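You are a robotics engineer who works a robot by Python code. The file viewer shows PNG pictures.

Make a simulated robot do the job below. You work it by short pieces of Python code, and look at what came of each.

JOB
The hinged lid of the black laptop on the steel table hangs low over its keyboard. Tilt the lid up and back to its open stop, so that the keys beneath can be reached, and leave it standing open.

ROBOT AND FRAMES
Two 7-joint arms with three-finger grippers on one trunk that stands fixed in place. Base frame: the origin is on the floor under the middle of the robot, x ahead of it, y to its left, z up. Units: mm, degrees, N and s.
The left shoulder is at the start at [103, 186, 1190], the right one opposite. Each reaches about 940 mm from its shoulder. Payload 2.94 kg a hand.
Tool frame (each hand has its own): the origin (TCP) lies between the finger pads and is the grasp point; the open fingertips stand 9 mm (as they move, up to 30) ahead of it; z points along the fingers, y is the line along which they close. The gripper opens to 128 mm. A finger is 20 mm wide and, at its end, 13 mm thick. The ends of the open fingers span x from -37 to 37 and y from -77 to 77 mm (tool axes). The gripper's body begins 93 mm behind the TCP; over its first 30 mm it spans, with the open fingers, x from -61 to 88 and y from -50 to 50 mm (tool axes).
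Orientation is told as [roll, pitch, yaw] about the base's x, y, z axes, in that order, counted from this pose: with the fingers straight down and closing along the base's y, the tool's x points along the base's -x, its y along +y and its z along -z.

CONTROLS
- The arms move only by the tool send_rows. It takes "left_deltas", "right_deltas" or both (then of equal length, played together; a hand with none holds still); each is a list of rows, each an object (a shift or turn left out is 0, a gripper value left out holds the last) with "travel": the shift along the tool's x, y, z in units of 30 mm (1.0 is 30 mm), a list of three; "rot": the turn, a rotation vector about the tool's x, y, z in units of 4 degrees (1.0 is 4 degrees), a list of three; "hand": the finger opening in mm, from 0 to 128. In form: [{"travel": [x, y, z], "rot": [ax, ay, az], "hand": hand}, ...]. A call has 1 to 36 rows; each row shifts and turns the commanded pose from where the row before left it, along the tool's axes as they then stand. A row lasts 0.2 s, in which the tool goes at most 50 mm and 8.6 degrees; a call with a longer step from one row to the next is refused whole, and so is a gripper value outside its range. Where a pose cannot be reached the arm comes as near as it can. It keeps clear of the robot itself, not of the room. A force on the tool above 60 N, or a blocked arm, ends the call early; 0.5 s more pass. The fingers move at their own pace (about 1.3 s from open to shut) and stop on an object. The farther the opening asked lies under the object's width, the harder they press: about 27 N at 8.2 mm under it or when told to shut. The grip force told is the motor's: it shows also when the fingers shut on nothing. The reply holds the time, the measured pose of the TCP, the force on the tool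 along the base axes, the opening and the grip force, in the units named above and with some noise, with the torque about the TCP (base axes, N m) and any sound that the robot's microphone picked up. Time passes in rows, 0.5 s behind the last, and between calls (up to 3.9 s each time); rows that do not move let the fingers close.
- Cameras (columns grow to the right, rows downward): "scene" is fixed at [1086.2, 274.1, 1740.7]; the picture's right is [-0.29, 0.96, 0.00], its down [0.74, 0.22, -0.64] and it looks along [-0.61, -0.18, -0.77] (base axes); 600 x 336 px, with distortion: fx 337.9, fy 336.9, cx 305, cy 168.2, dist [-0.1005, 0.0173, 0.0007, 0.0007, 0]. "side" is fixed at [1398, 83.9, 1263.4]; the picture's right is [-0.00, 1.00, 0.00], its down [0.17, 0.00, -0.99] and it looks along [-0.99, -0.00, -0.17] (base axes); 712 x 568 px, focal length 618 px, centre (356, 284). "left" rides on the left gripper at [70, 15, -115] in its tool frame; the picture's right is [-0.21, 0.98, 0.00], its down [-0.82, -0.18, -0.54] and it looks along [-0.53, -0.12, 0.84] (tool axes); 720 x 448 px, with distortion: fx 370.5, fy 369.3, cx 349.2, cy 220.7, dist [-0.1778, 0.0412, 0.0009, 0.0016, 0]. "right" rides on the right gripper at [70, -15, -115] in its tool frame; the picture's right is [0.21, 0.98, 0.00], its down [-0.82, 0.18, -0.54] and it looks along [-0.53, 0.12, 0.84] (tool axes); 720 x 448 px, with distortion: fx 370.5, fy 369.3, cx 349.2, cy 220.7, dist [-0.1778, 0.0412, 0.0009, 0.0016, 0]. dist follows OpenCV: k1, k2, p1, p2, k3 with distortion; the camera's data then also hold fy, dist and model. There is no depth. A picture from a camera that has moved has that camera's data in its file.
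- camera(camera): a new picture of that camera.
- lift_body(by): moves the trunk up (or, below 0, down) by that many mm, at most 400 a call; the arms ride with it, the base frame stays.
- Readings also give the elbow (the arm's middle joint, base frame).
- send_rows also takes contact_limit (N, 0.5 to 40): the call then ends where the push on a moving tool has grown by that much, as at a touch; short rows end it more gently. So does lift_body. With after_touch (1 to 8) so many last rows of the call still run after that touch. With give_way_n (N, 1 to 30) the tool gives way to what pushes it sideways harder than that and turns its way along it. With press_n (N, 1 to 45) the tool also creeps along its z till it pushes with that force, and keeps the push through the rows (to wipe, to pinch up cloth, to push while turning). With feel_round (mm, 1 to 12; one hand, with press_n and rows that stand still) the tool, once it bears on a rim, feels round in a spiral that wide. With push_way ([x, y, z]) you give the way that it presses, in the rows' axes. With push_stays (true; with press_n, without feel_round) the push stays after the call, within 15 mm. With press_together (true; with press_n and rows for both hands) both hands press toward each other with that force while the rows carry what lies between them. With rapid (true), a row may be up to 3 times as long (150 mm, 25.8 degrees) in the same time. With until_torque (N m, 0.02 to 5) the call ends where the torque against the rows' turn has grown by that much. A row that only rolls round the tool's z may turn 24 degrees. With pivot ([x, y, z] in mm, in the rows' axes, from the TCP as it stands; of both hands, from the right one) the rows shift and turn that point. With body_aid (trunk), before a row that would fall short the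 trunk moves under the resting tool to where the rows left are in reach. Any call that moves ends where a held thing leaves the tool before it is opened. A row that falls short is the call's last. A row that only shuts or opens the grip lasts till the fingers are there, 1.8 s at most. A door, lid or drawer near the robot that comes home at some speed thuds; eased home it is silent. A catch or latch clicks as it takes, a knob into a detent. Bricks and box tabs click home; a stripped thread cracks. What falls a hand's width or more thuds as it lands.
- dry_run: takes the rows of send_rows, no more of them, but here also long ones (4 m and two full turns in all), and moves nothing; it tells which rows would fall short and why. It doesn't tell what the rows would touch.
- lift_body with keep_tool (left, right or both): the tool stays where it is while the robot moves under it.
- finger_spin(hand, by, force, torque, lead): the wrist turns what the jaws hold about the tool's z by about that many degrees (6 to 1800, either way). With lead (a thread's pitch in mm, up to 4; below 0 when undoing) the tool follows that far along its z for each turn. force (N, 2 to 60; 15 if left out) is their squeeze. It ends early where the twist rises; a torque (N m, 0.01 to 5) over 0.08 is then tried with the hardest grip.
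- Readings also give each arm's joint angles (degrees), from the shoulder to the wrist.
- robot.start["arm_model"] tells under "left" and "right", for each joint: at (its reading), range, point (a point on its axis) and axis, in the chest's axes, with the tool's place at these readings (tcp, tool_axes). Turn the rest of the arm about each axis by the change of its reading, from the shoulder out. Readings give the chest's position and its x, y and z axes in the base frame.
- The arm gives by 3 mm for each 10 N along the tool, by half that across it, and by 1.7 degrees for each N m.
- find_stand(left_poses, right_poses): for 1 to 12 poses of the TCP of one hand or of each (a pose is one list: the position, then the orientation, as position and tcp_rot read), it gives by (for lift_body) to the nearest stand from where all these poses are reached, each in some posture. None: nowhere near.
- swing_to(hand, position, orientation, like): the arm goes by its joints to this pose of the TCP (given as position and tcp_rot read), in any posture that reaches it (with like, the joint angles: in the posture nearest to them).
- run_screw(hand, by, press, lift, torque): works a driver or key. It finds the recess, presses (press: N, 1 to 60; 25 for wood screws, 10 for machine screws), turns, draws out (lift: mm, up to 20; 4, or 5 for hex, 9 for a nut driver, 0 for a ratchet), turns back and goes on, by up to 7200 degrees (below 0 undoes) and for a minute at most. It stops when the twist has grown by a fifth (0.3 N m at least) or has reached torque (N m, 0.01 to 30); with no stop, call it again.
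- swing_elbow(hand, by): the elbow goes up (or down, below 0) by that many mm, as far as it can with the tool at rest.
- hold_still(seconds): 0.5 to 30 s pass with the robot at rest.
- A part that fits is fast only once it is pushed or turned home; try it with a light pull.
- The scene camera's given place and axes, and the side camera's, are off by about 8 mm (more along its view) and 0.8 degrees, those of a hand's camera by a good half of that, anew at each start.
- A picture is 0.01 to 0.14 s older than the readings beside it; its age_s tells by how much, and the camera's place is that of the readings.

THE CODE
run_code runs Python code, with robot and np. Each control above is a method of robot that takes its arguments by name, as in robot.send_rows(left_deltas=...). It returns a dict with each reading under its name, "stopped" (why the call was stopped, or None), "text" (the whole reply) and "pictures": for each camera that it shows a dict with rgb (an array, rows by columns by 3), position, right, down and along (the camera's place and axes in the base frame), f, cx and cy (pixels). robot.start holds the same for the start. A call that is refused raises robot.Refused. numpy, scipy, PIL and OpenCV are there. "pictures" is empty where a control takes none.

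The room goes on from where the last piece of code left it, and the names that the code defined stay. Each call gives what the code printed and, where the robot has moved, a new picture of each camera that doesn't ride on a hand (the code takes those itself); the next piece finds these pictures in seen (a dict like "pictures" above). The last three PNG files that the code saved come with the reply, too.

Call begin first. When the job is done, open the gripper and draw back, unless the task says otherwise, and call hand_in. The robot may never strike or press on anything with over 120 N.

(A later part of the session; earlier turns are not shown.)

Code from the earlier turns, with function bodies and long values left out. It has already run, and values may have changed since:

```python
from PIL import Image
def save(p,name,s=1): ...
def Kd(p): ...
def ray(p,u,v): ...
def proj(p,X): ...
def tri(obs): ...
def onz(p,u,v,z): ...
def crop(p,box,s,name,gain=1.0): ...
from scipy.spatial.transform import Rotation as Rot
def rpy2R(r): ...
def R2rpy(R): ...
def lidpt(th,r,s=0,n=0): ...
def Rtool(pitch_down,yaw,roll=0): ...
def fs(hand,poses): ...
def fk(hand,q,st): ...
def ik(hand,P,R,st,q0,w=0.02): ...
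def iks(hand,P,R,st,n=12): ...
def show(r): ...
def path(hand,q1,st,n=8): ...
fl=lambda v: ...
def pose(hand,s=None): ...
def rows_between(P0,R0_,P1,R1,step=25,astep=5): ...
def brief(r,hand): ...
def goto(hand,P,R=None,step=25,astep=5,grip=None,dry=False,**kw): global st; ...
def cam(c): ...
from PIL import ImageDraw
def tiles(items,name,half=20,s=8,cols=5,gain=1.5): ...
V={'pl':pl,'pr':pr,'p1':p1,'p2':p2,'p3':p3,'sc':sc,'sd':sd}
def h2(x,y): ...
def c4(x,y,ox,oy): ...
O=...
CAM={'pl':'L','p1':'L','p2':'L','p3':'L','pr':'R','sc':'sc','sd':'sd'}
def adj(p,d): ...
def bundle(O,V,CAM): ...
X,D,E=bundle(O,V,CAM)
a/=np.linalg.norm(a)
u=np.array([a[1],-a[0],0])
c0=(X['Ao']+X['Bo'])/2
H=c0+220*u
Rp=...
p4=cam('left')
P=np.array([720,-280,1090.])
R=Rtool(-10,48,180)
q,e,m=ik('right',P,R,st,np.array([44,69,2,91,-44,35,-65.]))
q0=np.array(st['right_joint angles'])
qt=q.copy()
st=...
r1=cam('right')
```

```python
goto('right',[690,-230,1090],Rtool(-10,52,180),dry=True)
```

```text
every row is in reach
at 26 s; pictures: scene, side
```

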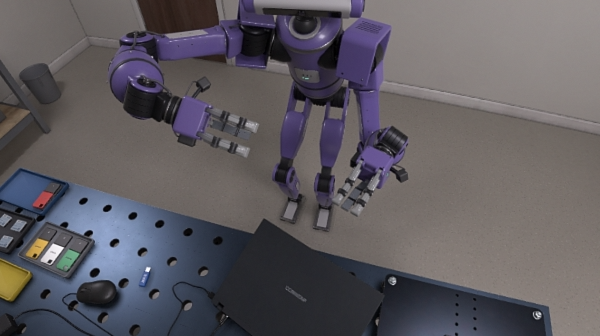

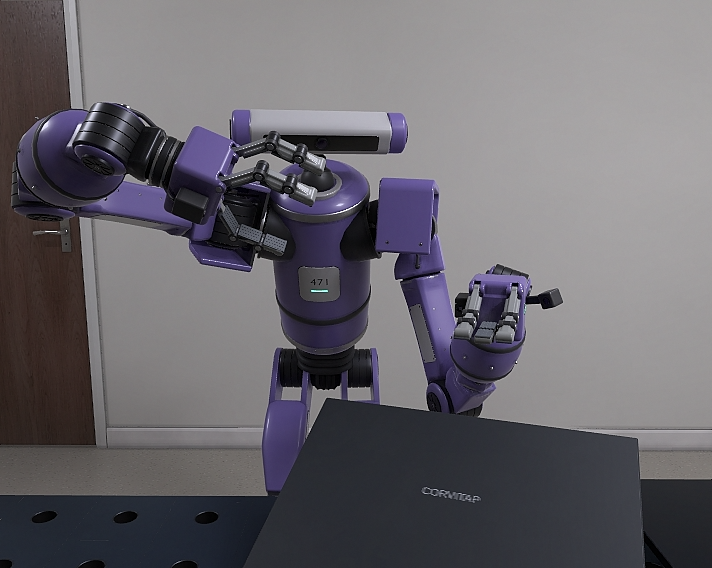

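```python
goto('right',[690,-230,1090],Rtool(-10,52,180))
# left: TCP 70 mm in front of the lid's edge, 30 mm under it
Pl=c0-75*u;Pl[2]=950
goto('left',[600,255,950],Rp)
goto('left',Pl,Rp,step=15)
r2=cam('right');crop(r2,(0,0,720,448),2,'r.png',1.3)
p5=cam('left');crop(p5,(0,0,720,448),2,'l.png',1.3)
```

```text
t 31.0 stop None right [688.6, -231.2, 1088.0] [-179.1, 79.8, 52.6] F [-0.5, 0.2, 0.2] T [0.0, -0.01, -0.03] gap 127.9 q [65.0, 89.8, -49.8, 97.8, 43.8, 37.2, -137.7] el [246.1, -532.0, 1148.6]
t 32.5 stop None left [599.1, 256.0, 948.7] [85.0, 0.0, -109.3] F [0.0, 0.2, 0.1] T [0.0, -0.02, -0.06] gap 0.1 q [27.8, 9.1, 29.1, 127.3, -125.3, 52.9, 55.1] el [97.3, 257.0, 795.4]
t 33.7 stop None left [655.6, 235.7, 950.3] [84.8, 0.1, -109.3] F [0.2, -0.5, 0.5] T [0.0, 0.03, 0.03] gap 0.1 q [35.6, 9.0, 26.4, 120.3, -131.1, 52.1, 56.0] el [151.6, 242.2, 797.1]
at 35 s; pictures: scene, side, r.png, l.png
```

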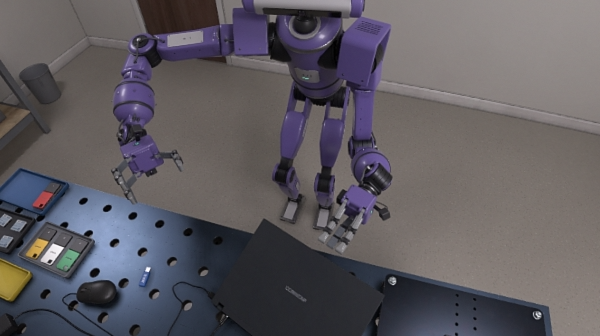

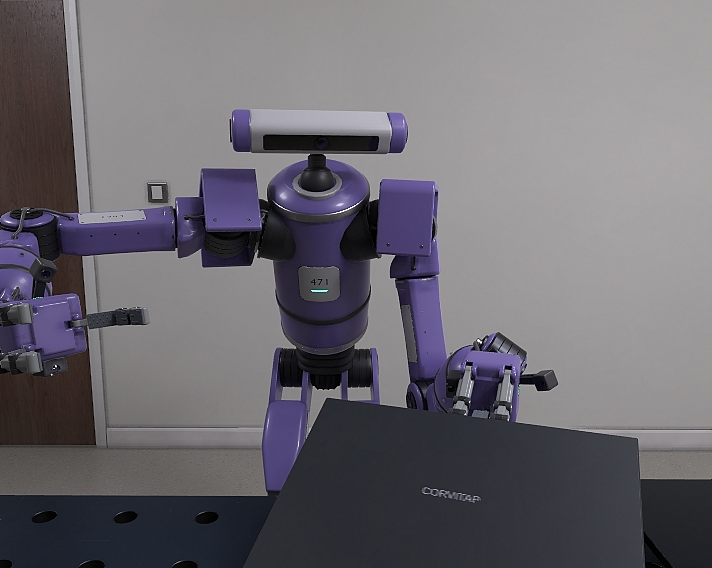

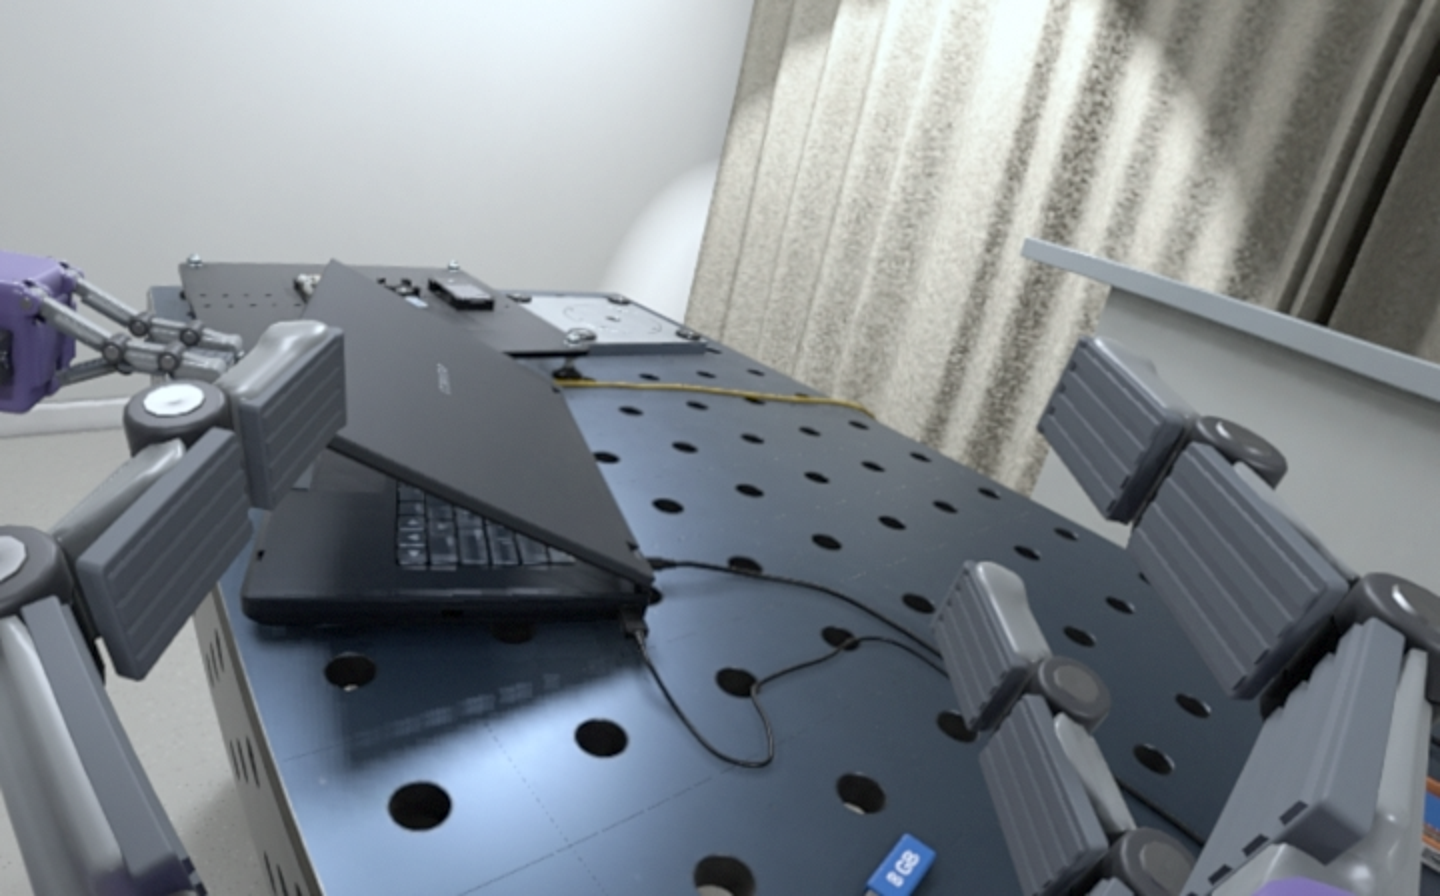

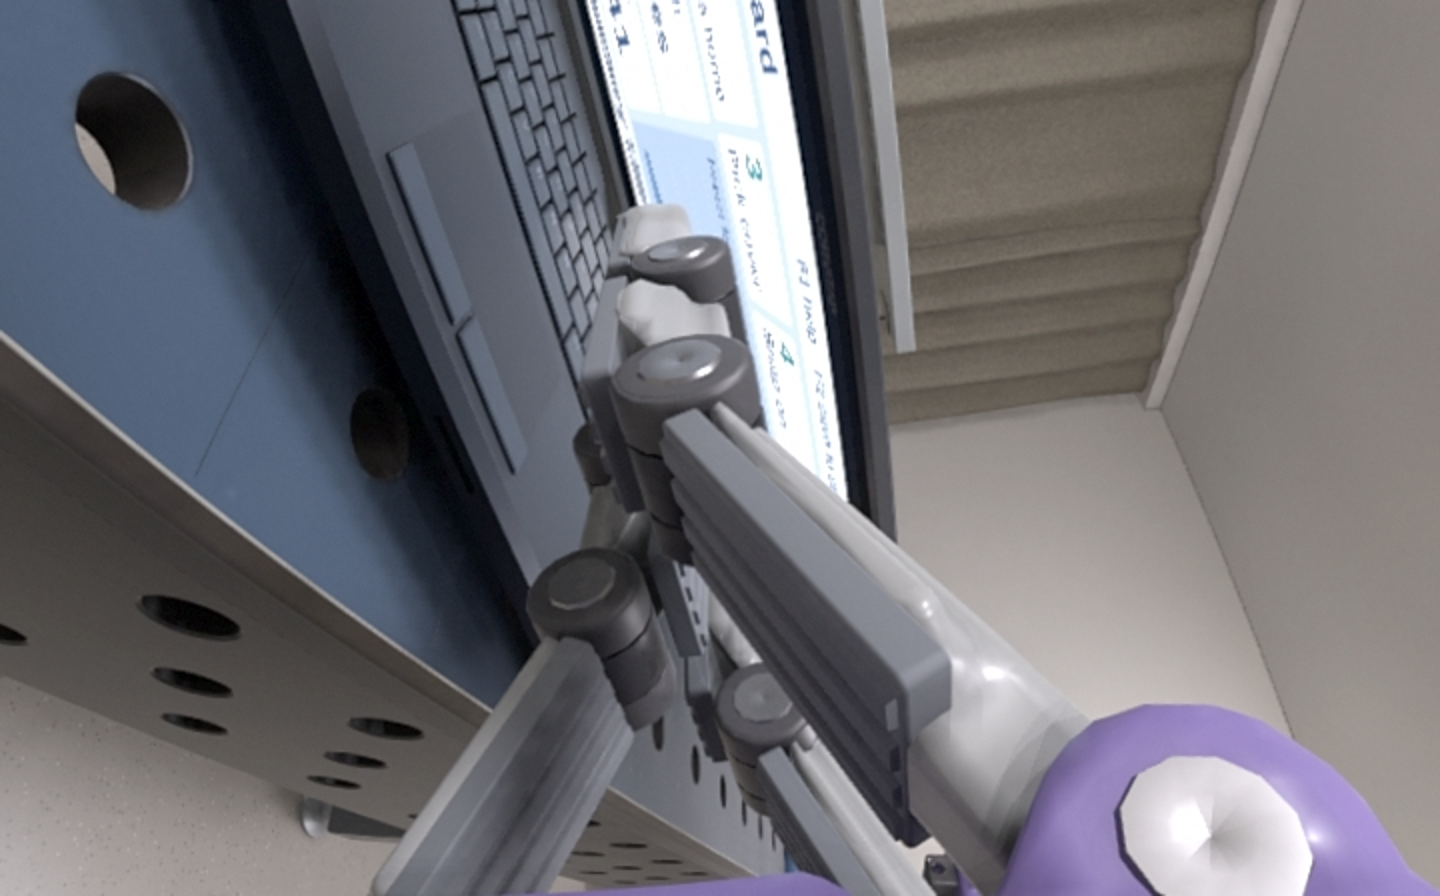

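```python
goto('right',[665,-200,1080],Rtool(-10,70,180))
r3=cam('right');crop(r3,(0,0,720,448),2,'r.png',1.3)
Pt,Rt=pose('left')
q5=adj(p5,D['L'])
for uv in [(617,214),(640,205),(686,207),(735,250)]:
    o,r_=ray(q5,*h2(*uv));o=Rt.T@(o-Pt);r_=Rt.T@r_
    print(uv,[(o+r_*(xx-o[0])/r_[0]).round(1) for xx in (37,34)])
crop(r3,(130,100,430,320),5,'r2.png',1.5)
```

```text
t 37.8 stop None right [665.8, -199.4, 1081.0] [178.9, 80.1, 68.8] F [-0.1, 0.4, 1.0] T [-0.02, -0.01, 0.03] gap 127.9 q [74.2, 85.0, -57.6, 88.3, 24.7, 53.9, -119.6] el [280.1, -516.5, 1136.2]
(617, 214) [array([37. , -6.1, 24.4]), array([34. , -8.1, 36.8])]
(640, 205) [array([37. , -1.8, 27.5]), array([34. , -3.4, 40.2])]
(686, 207) [array([37. ,  7.4, 18.5]), array([34. ,  6.6, 30.4])]
(735, 250) [array([ 37. ,  15. , -11.5]), array([34. , 14.8, -2.4])]
at 38 s; pictures: scene, side, r.png, r2.png
```

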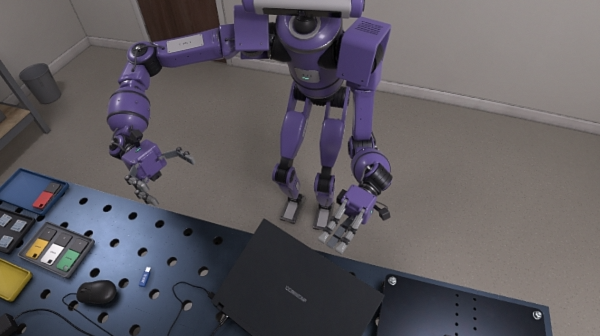

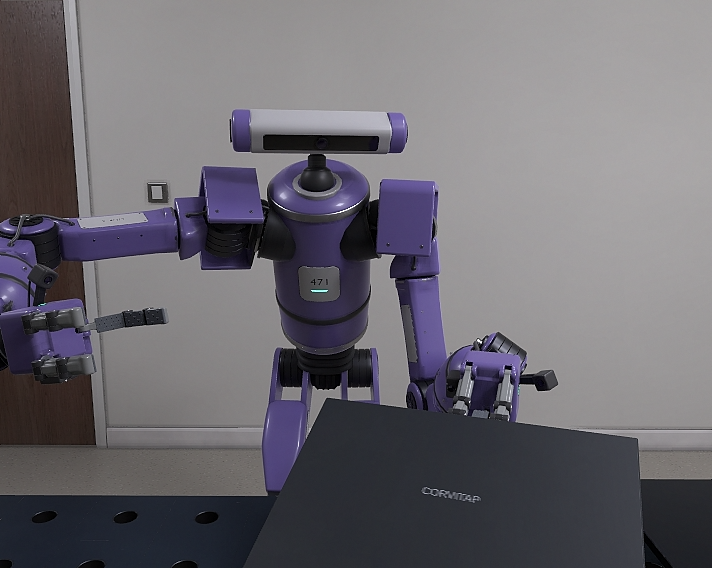

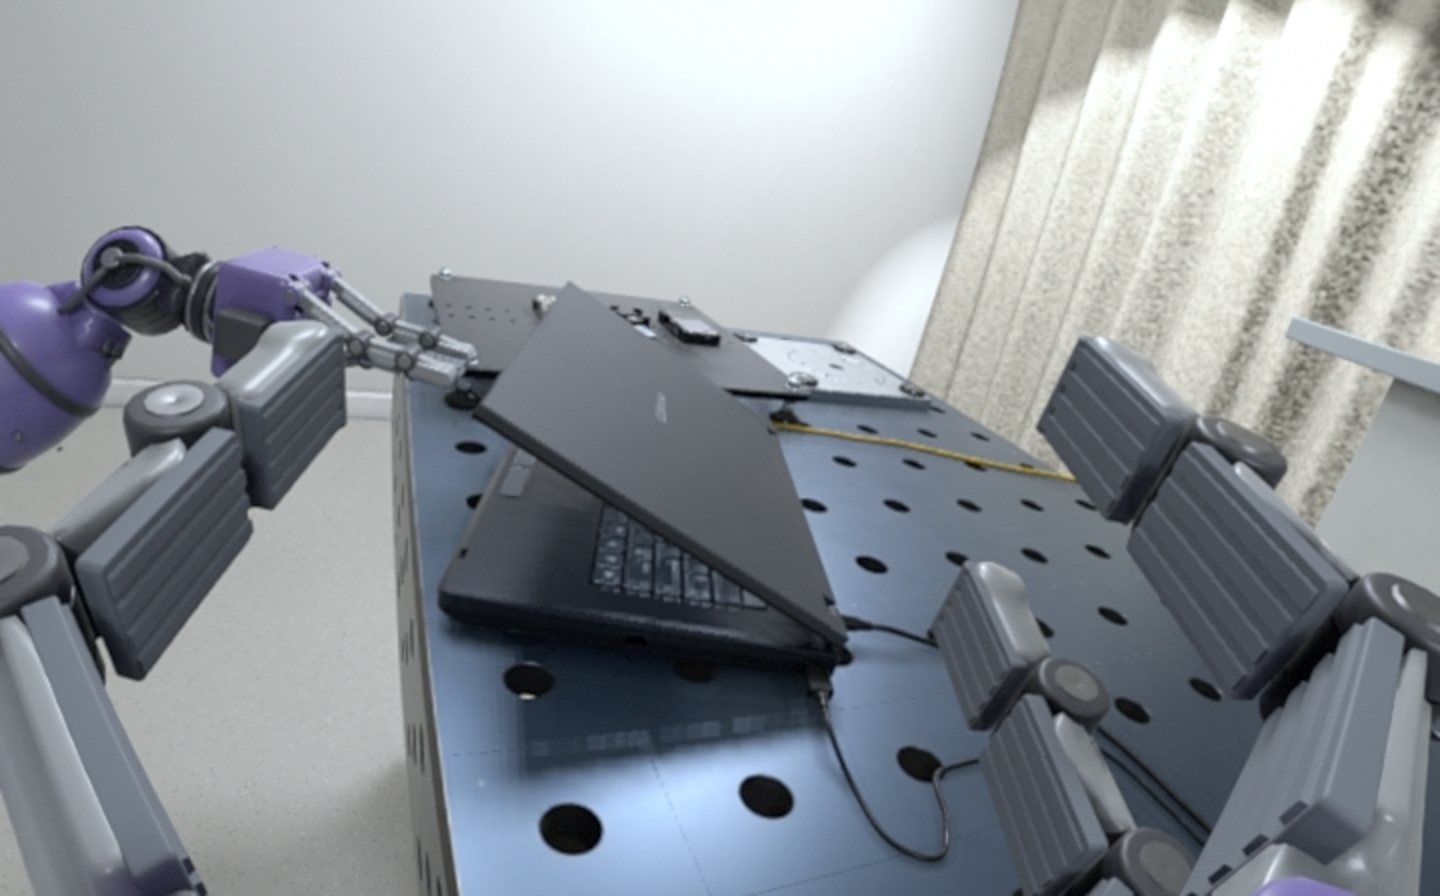

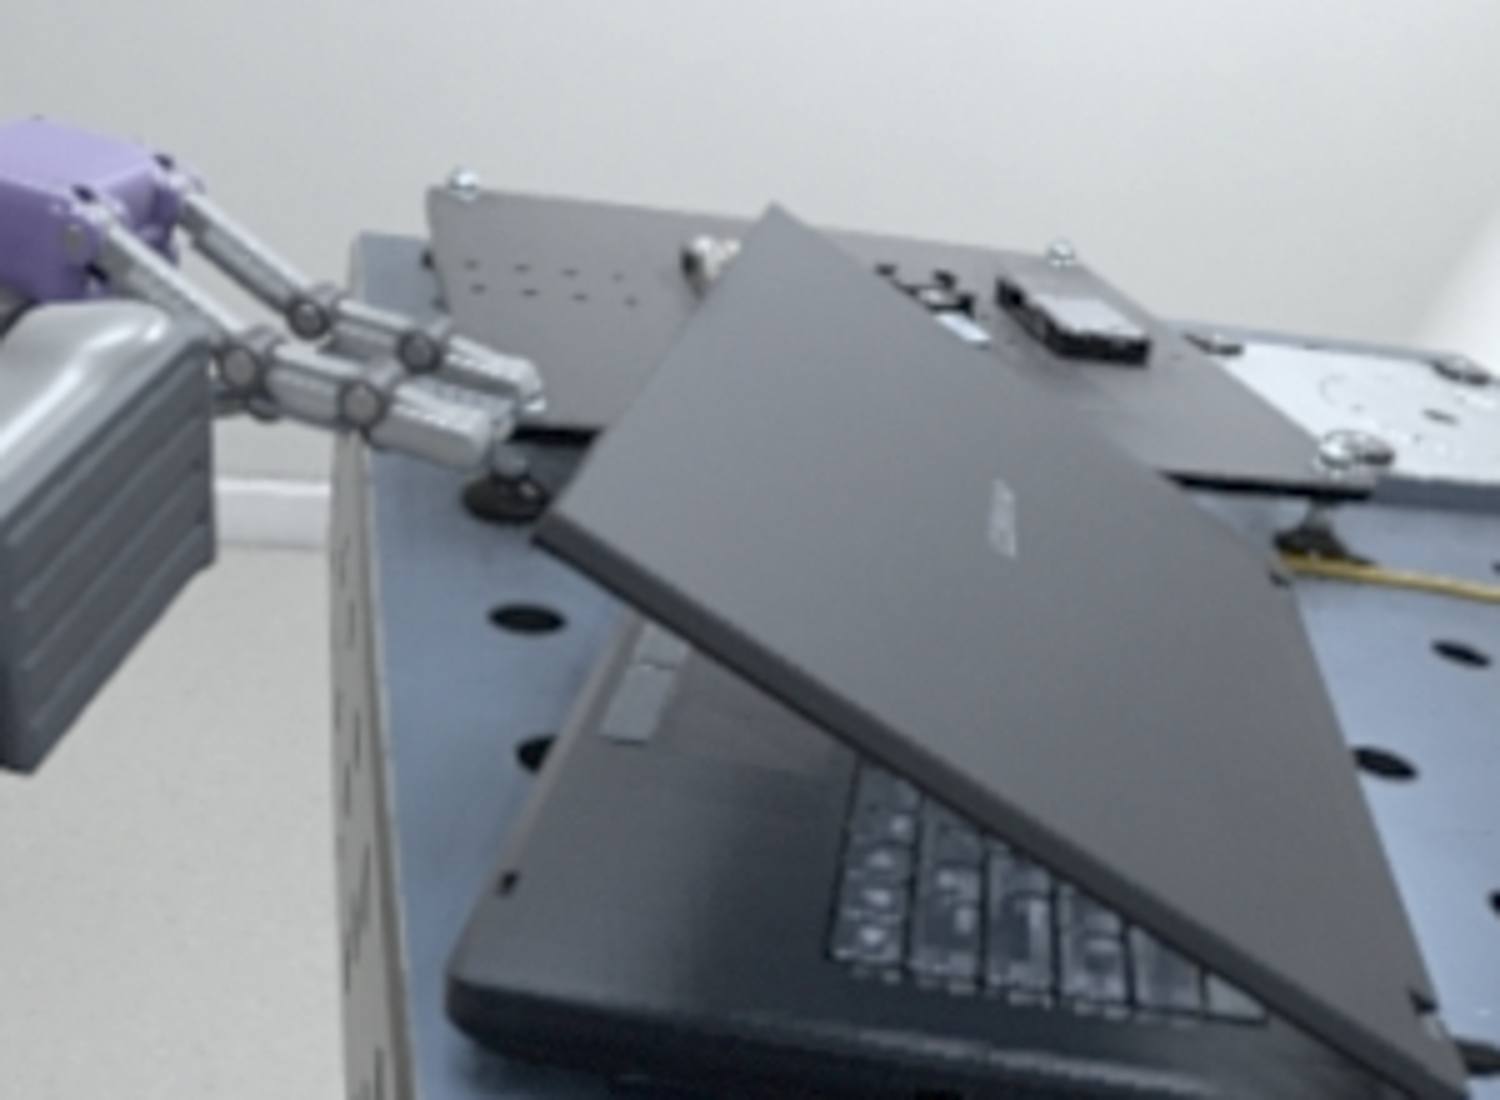

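```python
def c5(x,y,ox,oy):return (ox+x/5-.4,oy+y/5-.4)
V.update(r1=r1,r2=r2,r3=r3);CAM.update(r1='R',r2='R',r3='R')
O['Ao']['r3']=c5(548,512,130,100);O['Ai']['r3']=c5(531,540,130,100);O['Bo']['r3']=c5(773,202,130,100);O['Bo']['r2']=h2(332,259)
O['Co']['r3']=h2(847,633);O['Co']['r2']=h2(654,575);O['Do']['r3']=c5(1283,562,130,100)
O['SR']['r3']=c5(508,883,130,100);O['SR']['r2']=h2(261,554);O['SR']['r1']=h2(380,594)
O['KR']['r3']=c5(826,957,130,100);O['KR']['r2']=h2(396,566)
O['TR']['r3']=c5(601,739,130,100)
O['h1']['r3']=c5(527,618,130,100);O['h1']['r1']=h2(568,450);O['h2']['r1']=h2(492,524)
O['Ao']['r1']=h2(432,629);O['Ai']['r1']=h2(422,629);O['Bo']['r1']=h2(793,446);O['Do']['r1']=h2(773,700);O['SL']['r1']=h2(655,472)
X,D,E=bundle(O,V,CAM)
for c in D:print(c,D[c].round(2))
c0=(X['Ao']+X['Bo'])/2;print(c0)
for k in X:print(k,round((X[k]-c0)@u,1),round((X[k]-c0)@a,1),X[k][2].round(1))
def overlay(p,pts,box,s,name,gain=1.5,lines=()):
    a_=((p['rgb']/255.)**(1/gain)*255).astype(np.uint8)
    im=Image.fromarray(a_).crop(box);im=im.resize((im.width*s,im.height*s),Image.BICUBIC);d=ImageDraw.Draw(im)
    T=lambda P:(proj(p,np.array(P,float))+.5-np.array(box[:2]))*s
    if len(pts):
      for x,y in T(pts): d.ellipse([x-2,y-2,x+2,y+2],fill=(255,0,0))
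    for Ln in lines:
        d.line([tuple(z) for z in T(Ln)],fill=(0,255,0))
    im.save(name)
q3=adj(r3,D['R']+E['r3']);Pt,Rt=pose('left')
pts=[Pt+Rt@np.array([x,y,z]) for x in (-37,17) for y in (0,13) for z in (0,10,20,30)]
overlay(q3,pts,(170,150,270,220),12,'a.png')
```

```text
rms 0.7424791484723112
L [ 2.26 -1.11  1.97  0.06  0.52 -0.34]
R [ 2.16 -5.6   3.96  0.56 -0.37  0.04]
sc [  1.23  -2.83 -12.79   0.96   0.72   0.24]
sd [ 1.32  2.7   3.   -0.21  0.2   0.13]
[725.49660612 213.05811911 992.05635572]
Ao -1.5 -176.3 992.3
Bo 1.5 176.3 991.8
Ai -3.4 -177.7 986.3
Bi -1.0 177.7 985.2
Co 224.7 -176.0 888.7
Do 229.4 175.3 886.7
KL 71.5 144.4 875.9
KR 70.2 -143.7 875.9
SL -10.1 134.7 875.1
SR -11.1 -135.5 875.9
TL -4.0 51.1 876.6
TR -3.7 -52.0 875.8
h1 -54.3 73.3 849.4
h2 -21.5 -21.2 850.0
bolt -87.4 175.0 908.6
at 38 s; pictures: a.png
```

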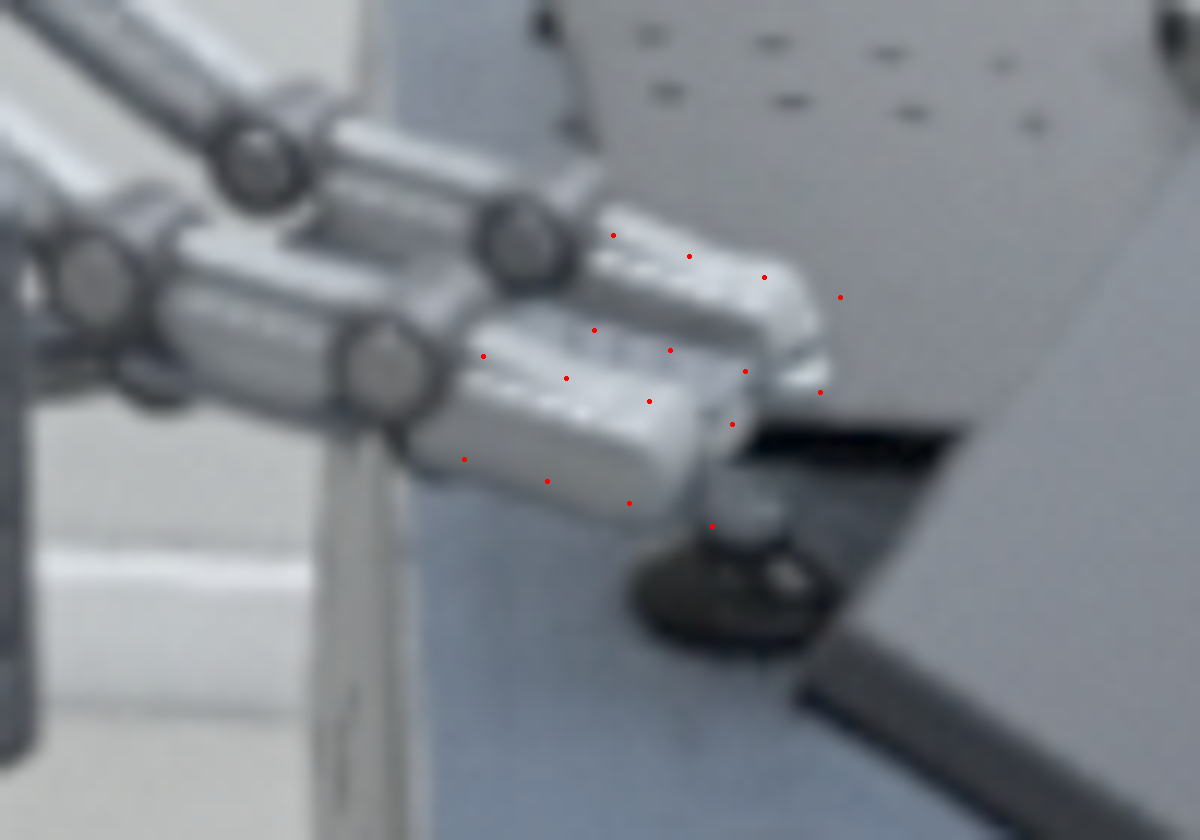

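```python
H=c0+221*u;H[2]=883
Cc=np.array([0,3,19.]);rad=7
def tcp_for(th,r,s,R,gap=0): return lidpt(th,r,s,-rad-gap)-R@Cc
def hold(hand='left',t=1.0):
    global st
    st=robot.hold_still(seconds=t);return np.array(st[hand+'_force'])
F0=hold();print('F0',F0)
P1=tcp_for(21,233,0,Rp);print(P1)
goto('left',P1,Rp,step=8,contact_limit=3)
goto('left',tcp_for(27,233,0,Rp),Rp,step=2.5,contact_limit=2)
print(st['text'])
Pt,Rt=pose('left');cc=Pt+Rt@Cc-H;print('tip r,th',np.hypot(cc@u,cc[2]),np.degrees(np.arctan2(cc[2],-cc@u)+rad/233))
print(hold())
r4=cam('right');crop(r4,(130,100,450,350),4,'r2.png',1.5)
p6=cam('left');crop(p6,(0,0,720,448),2,'l.png',1.3)
```

```text
F0 [-0.2 -0.3 -0.5]
[708.29864221 219.08063086 958.63204428]
t 43.6 stop None left [705.7, 221.6, 959.2] [85.1, -0.3, -109.0] F [-0.4, -0.2, -0.1] T [0.03, -0.02, -0.03] gap 0.1 q [43.3, 9.0, 25.1, 113.1, -135.4, 50.8, 56.8] el [200.6, 231.8, 805.7]
t 46.0 stop stopped in row 9 (left hand): the force on the tool changed by as much as was asked; the commanded pose now lies on the row's line, as far along as the tool got left [715.5, 218.0, 973.6] [85.0, 0.2, -109.2] F [0.3, -1.1, -0.8] T [0.03, 0.03, 0.01] gap 0.1 q [45.4, 9.5, 25.0, 112.9, -137.0, 52.2, 58.0] el [212.6, 230.7, 812.9]
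time_s: 46.0
left_position: [715.5, 218.0, 973.6]
left_tcp_rot: [85.0, 0.2, -109.2]
left_force: [0.3, -1.1, -0.8]
left_torque: [0.03, 0.03, 0.01]
left_finger_gap: 0.1
left_grip_force: 0.0
left_joint angles: [45.4, 9.5, 25.0, 112.9, -137.0, 52.2, 58.0]
left_elbow: [212.6, 230.7, 812.9]
right_position: [665.5, -199.7, 1080.8]
right_tcp_rot: [179.0, 80.1, 68.8]
right_force: [0.2, 0.0, 0.3]
right_torque: [-0.03, 0.0, 0.02]
right_finger_gap: 127.9
right_grip_force: 0.1
right_joint angles: [74.0, 85.1, -57.5, 88.6, 24.8, 53.8, -119.7]
right_elbow: [276.4, -516.3, 1137.7]
left joints allow a turn about the tool's z of: [300.0, -180.0]
trunk travel left (down, up): [-375.0, 172.0]
chest position: [61.1, 1.0, 1167.1]
chest axes: [[0.8611, 0.0, -0.5084], [0.0, 1.0, -0.0001], [0.5084, 0.0001, 0.8611]]
stopped in row 9 (left hand): the force on the tool changed by as much as was asked; the commanded pose now lies on the row's line, as far along as the tool got
tip r,th 231.8817793325877 25.07860044502089
[-1.   0.  -0.5]
at 48 s; pictures: scene, side, r2.png, l.png
```

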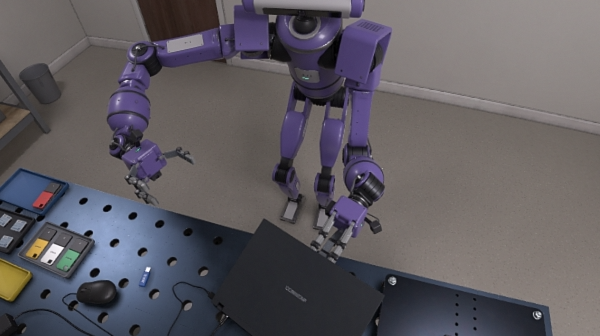

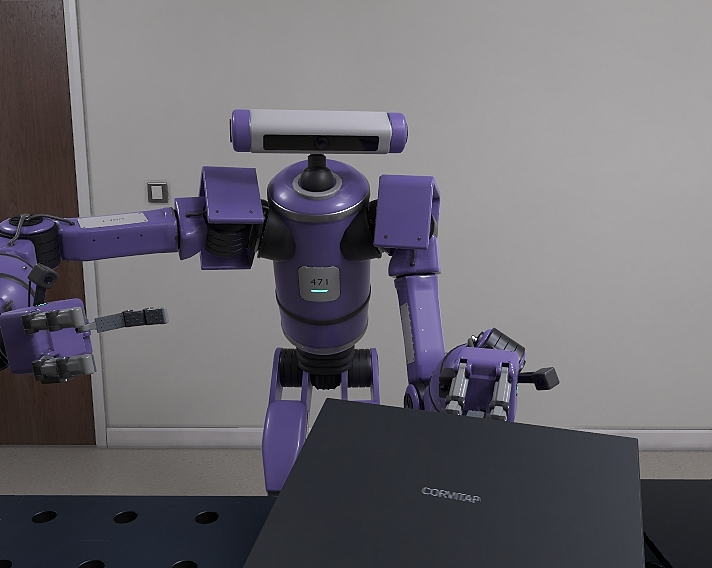

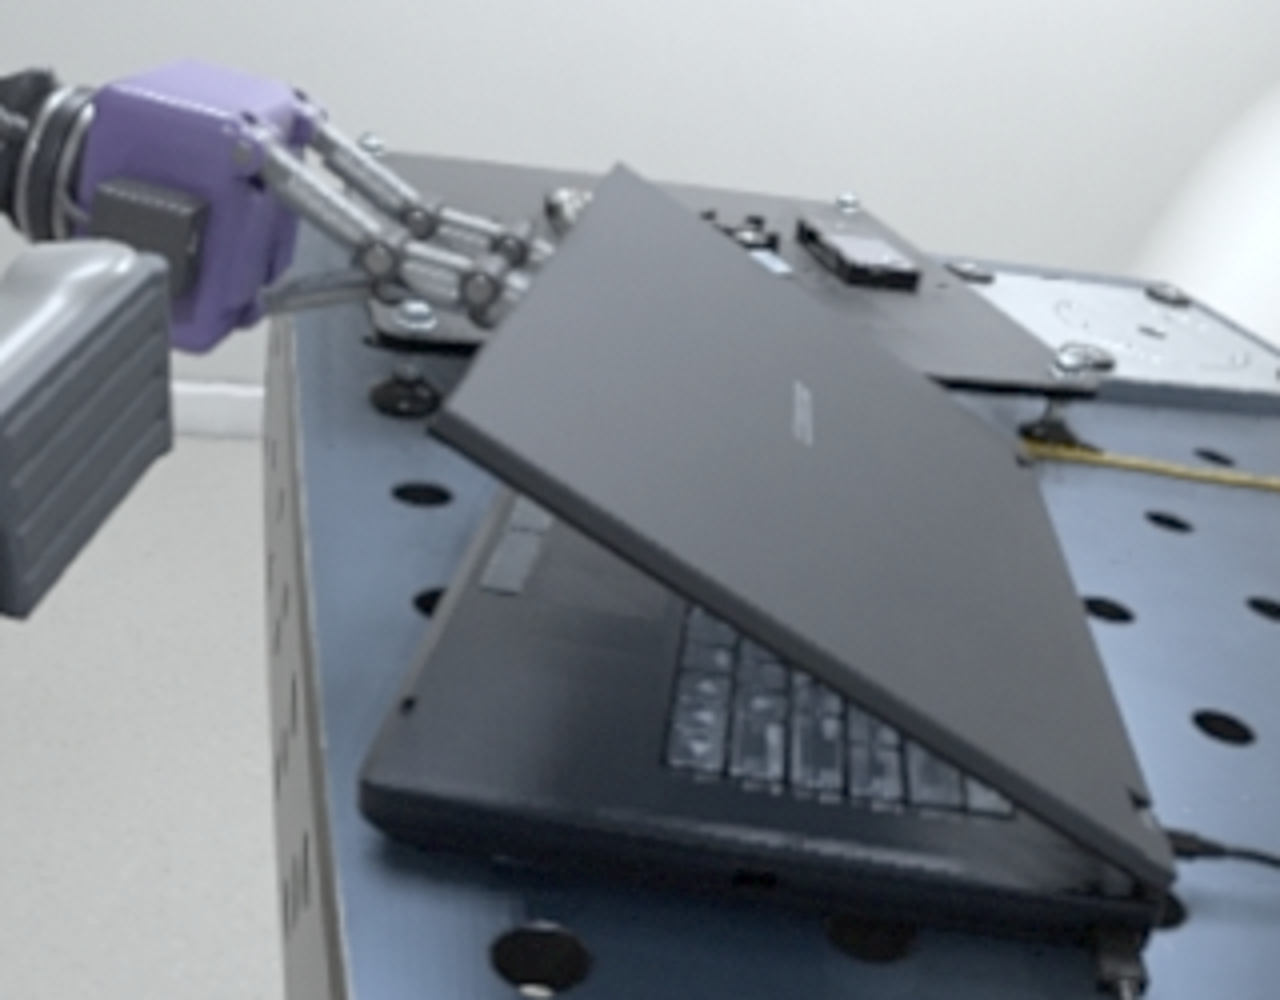

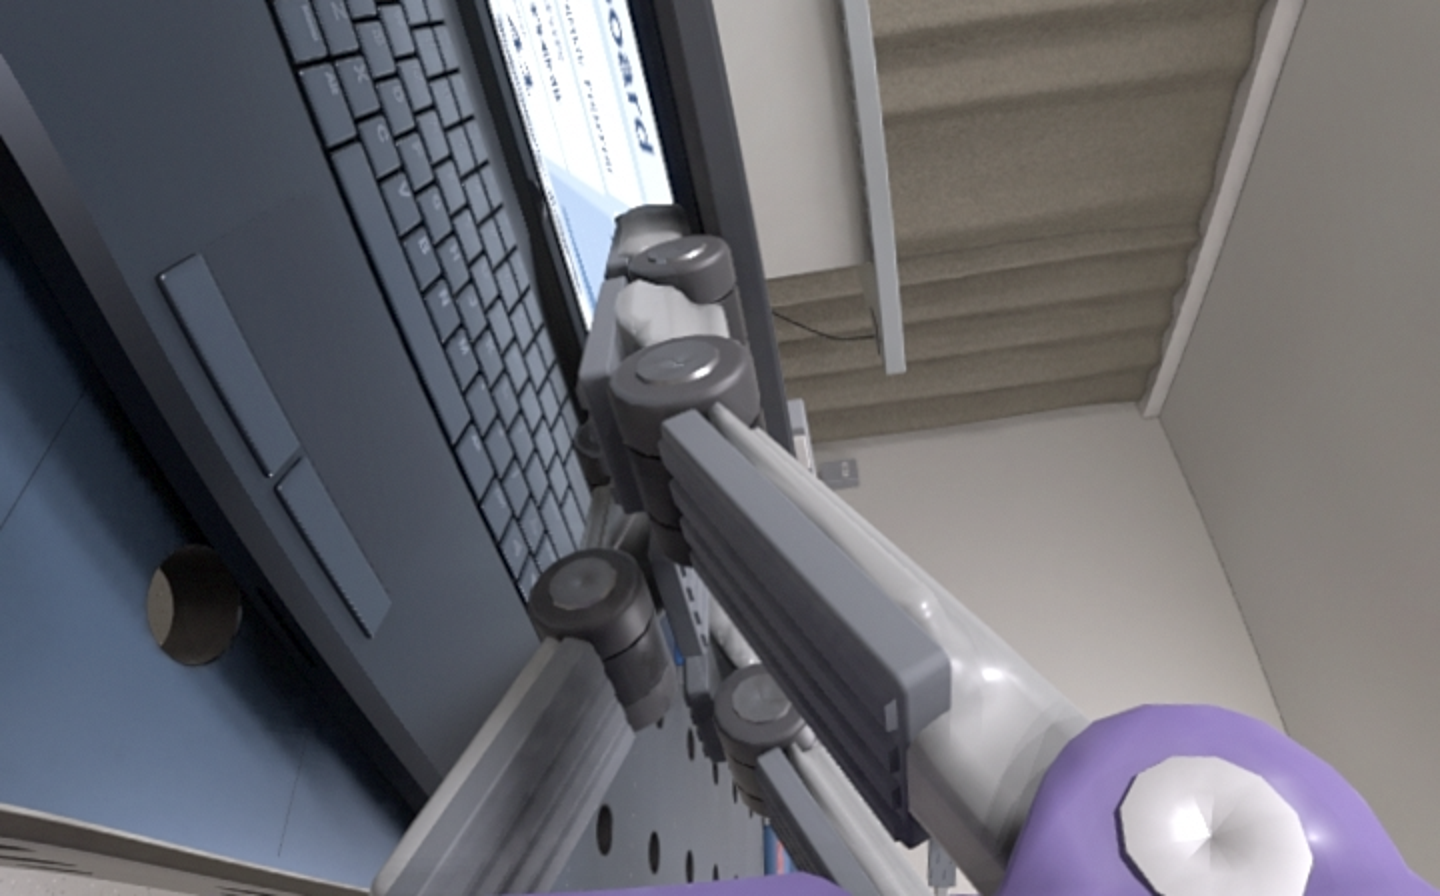

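```python
def tipstate(hand='left'):
    Pt,Rt=pose(hand);cc=Pt+Rt@Cc-H;r=np.hypot(cc@u,cc[2])
    return r,np.degrees(np.arctan2(cc[2],-cc@u)+rad/r),cc@a
def arc(th1,r1=233,s1=0,R1=None,dth=1.1,hand='left',dry=False,**kw):
    global st
    r0,th0,s0=tipstate(hand);P0,Ra=pose(hand)
    if R1 is None:R1=Ra
    n=int(np.ceil(abs(th1-th0)/dth));rv=Rot.from_matrix(Ra.T@R1).as_rotvec()
    rows=[];Pp=P0;Rc=Ra
    for i in range(1,n+1):
        t=i/n;Rn=Ra@Rot.from_rotvec(rv*t).as_matrix()
        Pn=tcp_for(th0+(th1-th0)*t,r0+(r1-r0)*t,s0+(s1-s0)*t,Rn)
        rows.append({'travel':fl(Rc.T@(Pn-Pp)/30),'rot':fl(np.degrees(rv)/n/4)});Pp=Pn;Rc=Rn
    if dry: print(robot.dry_run(**{hand+'_deltas':rows})['text']);return
    st=robot.send_rows(**{hand+'_deltas':rows},**kw);brief(st,hand);print('tip r,th,s',np.round(tipstate(hand),1))
def lidlines(th):
    return [[lidpt(th,r,s,n) for r,s in [(0,-177),(245,-177),(245,177),(0,177)]] for n in (0,7)]
basepts=[X[k] for k in ('SR','SL','KR','KL','TR','TL','h1','h2')]
arc(45,R1=Rp,contact_limit=10)
r5=cam('right');overlay(adj(r5,D['R']+E['r3']),basepts,(130,50,500,380),3,'r2.png',lines=lidlines(tipstate()[1]))
p7=cam('left');crop(p7,(0,0,720,448),2,'l.png',1.3)
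```

```text
t 54.1 stop None left [754.2, 202.0, 1040.6] [84.9, 0.3, -109.2] F [-6.0, 3.4, -4.3] T [0.0, -0.03, 0.04] gap 0.1 q [56.0, 11.5, 24.7, 110.8, -144.0, 58.4, 64.8] el [282.1, 226.9, 839.8]
tip r,th,s [233.5  44.6  -0.9]
at 54 s; pictures: scene, side, r2.png, l.png
```

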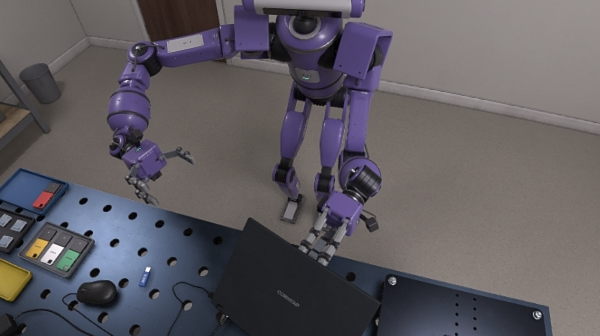

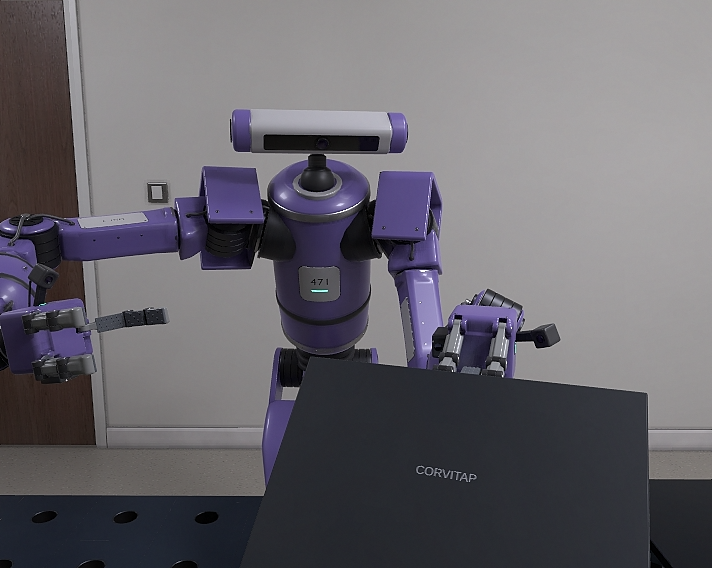

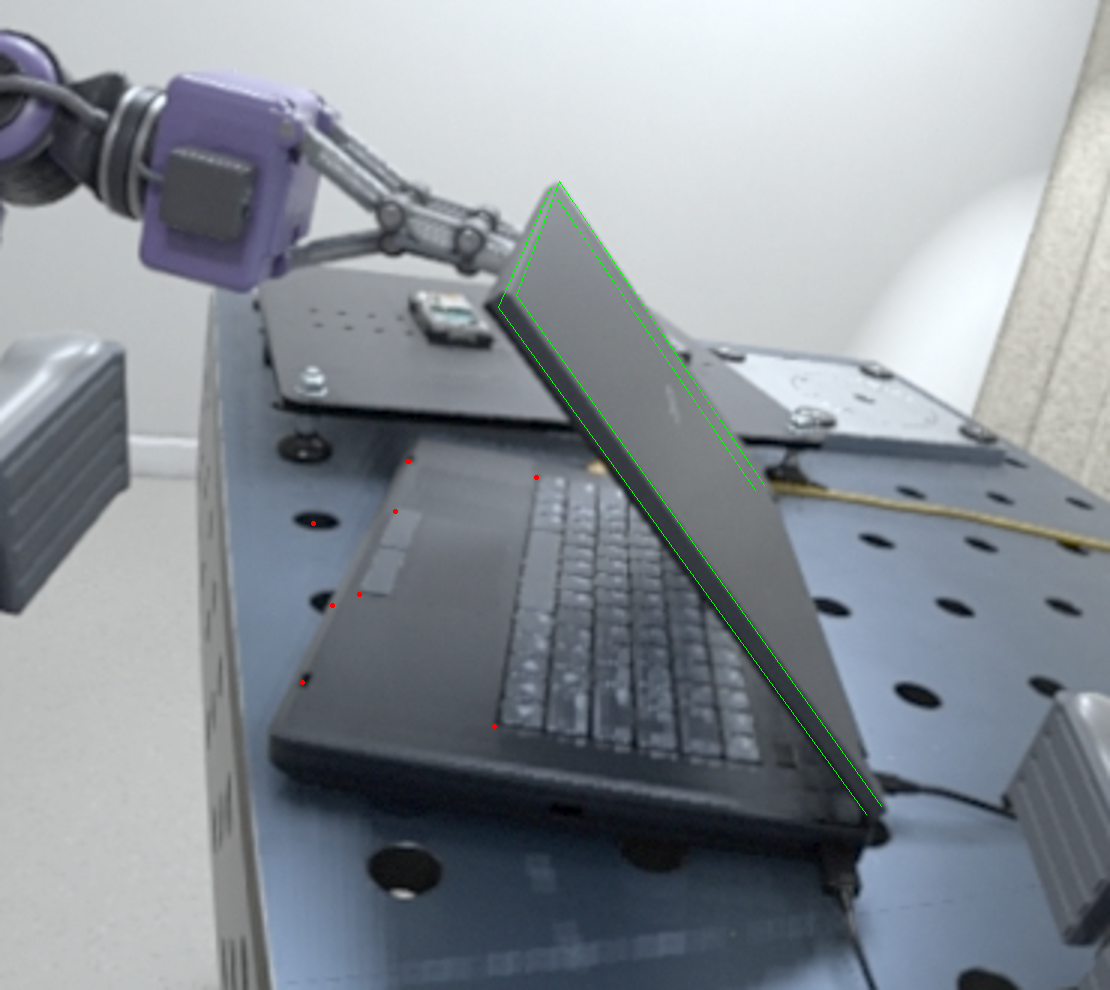

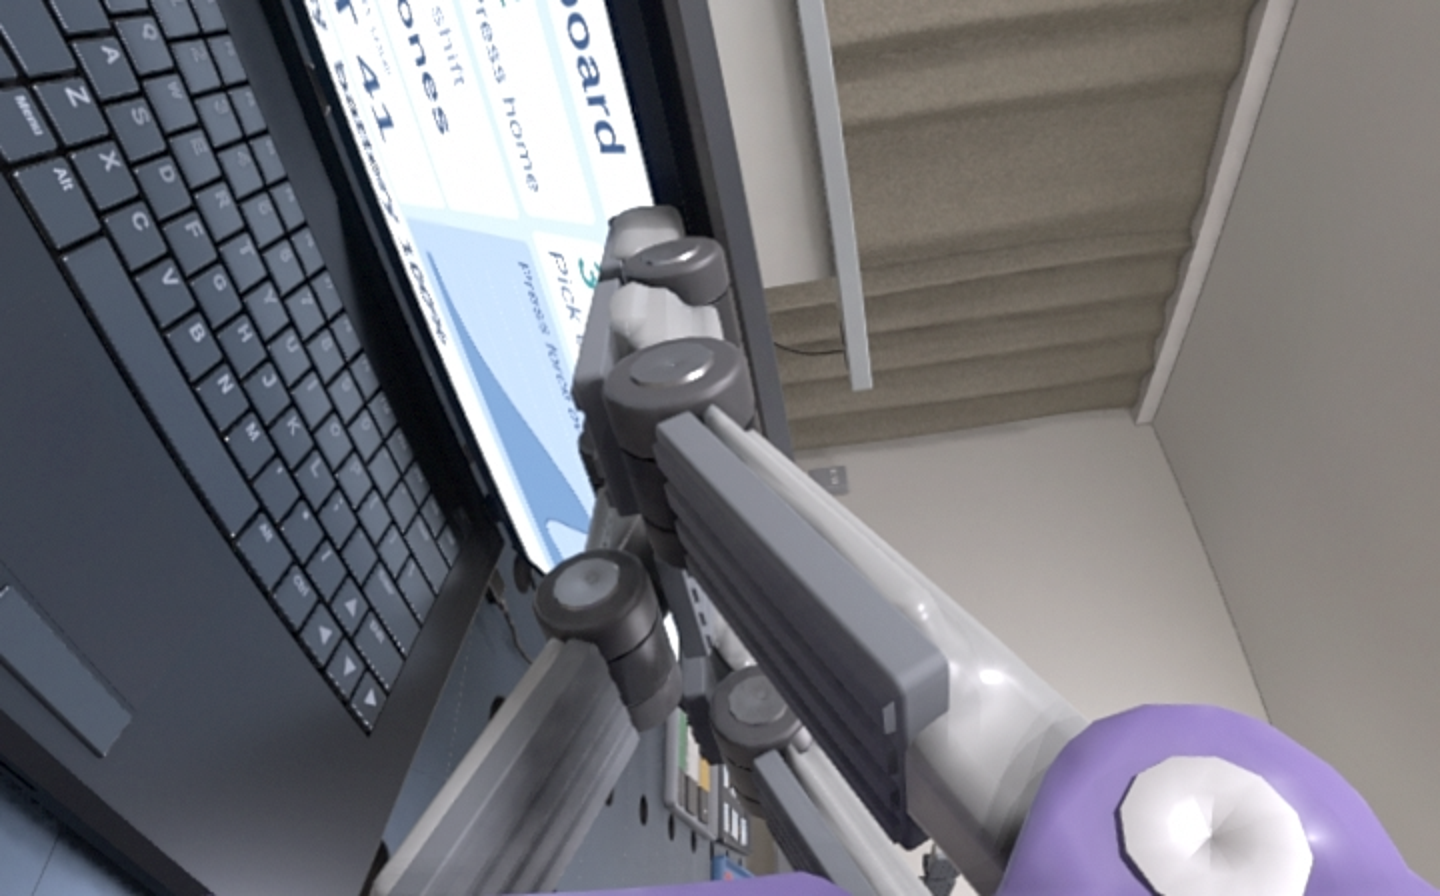

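```python
arc(70,r1=235,R1=Rp,dry=True)
arc(70,r1=235,R1=Rp,contact_limit=8)
print(hold(t=0.6))
r6=cam('right');overlay(adj(r6,D['R']+E['r3']),basepts,(130,30,500,380),3,'r1.png',lines=lidlines(tipstate()[1]))
th_now=tipstate()[1]
arc(th_now-8,r1=235,dth=1.5)
r7=cam('right');overlay(adj(r7,D['R']+E['r3']),basepts,(130,30,500,380),3,'r2.png',lines=lidlines(th_now))
p7=cam('left');crop(p7,(0,0,720,448),2,'l.png',1.3)
```

```text
every row is in reach
t 59.4 stop None left [834.1, 173.2, 1103.7] [85.1, -0.3, -109.5] F [-4.9, 1.1, -1.9] T [0.01, -0.06, -0.1] gap 0.1 q [70.7, 13.8, 22.9, 96.8, -149.0, 57.5, 67.1] el [361.0, 212.5, 901.1]
tip r,th,s [238.2  70.5  -1.8]
[-2.6  1.1 -0.2]
t 62.5 stop None left [806.4, 183.5, 1085.4] [85.1, -0.2, -109.2] F [0.3, -0.4, 0.3] T [-0.01, -0.02, 0.0] gap 0.1 q [66.1, 13.2, 23.6, 101.8, -147.6, 58.5, 67.0] el [335.2, 217.1, 881.0]
tip r,th,s [234.3  62.1  -1.1]
at 63 s; pictures: scene, side, r1.png, r2.png, l.png
```

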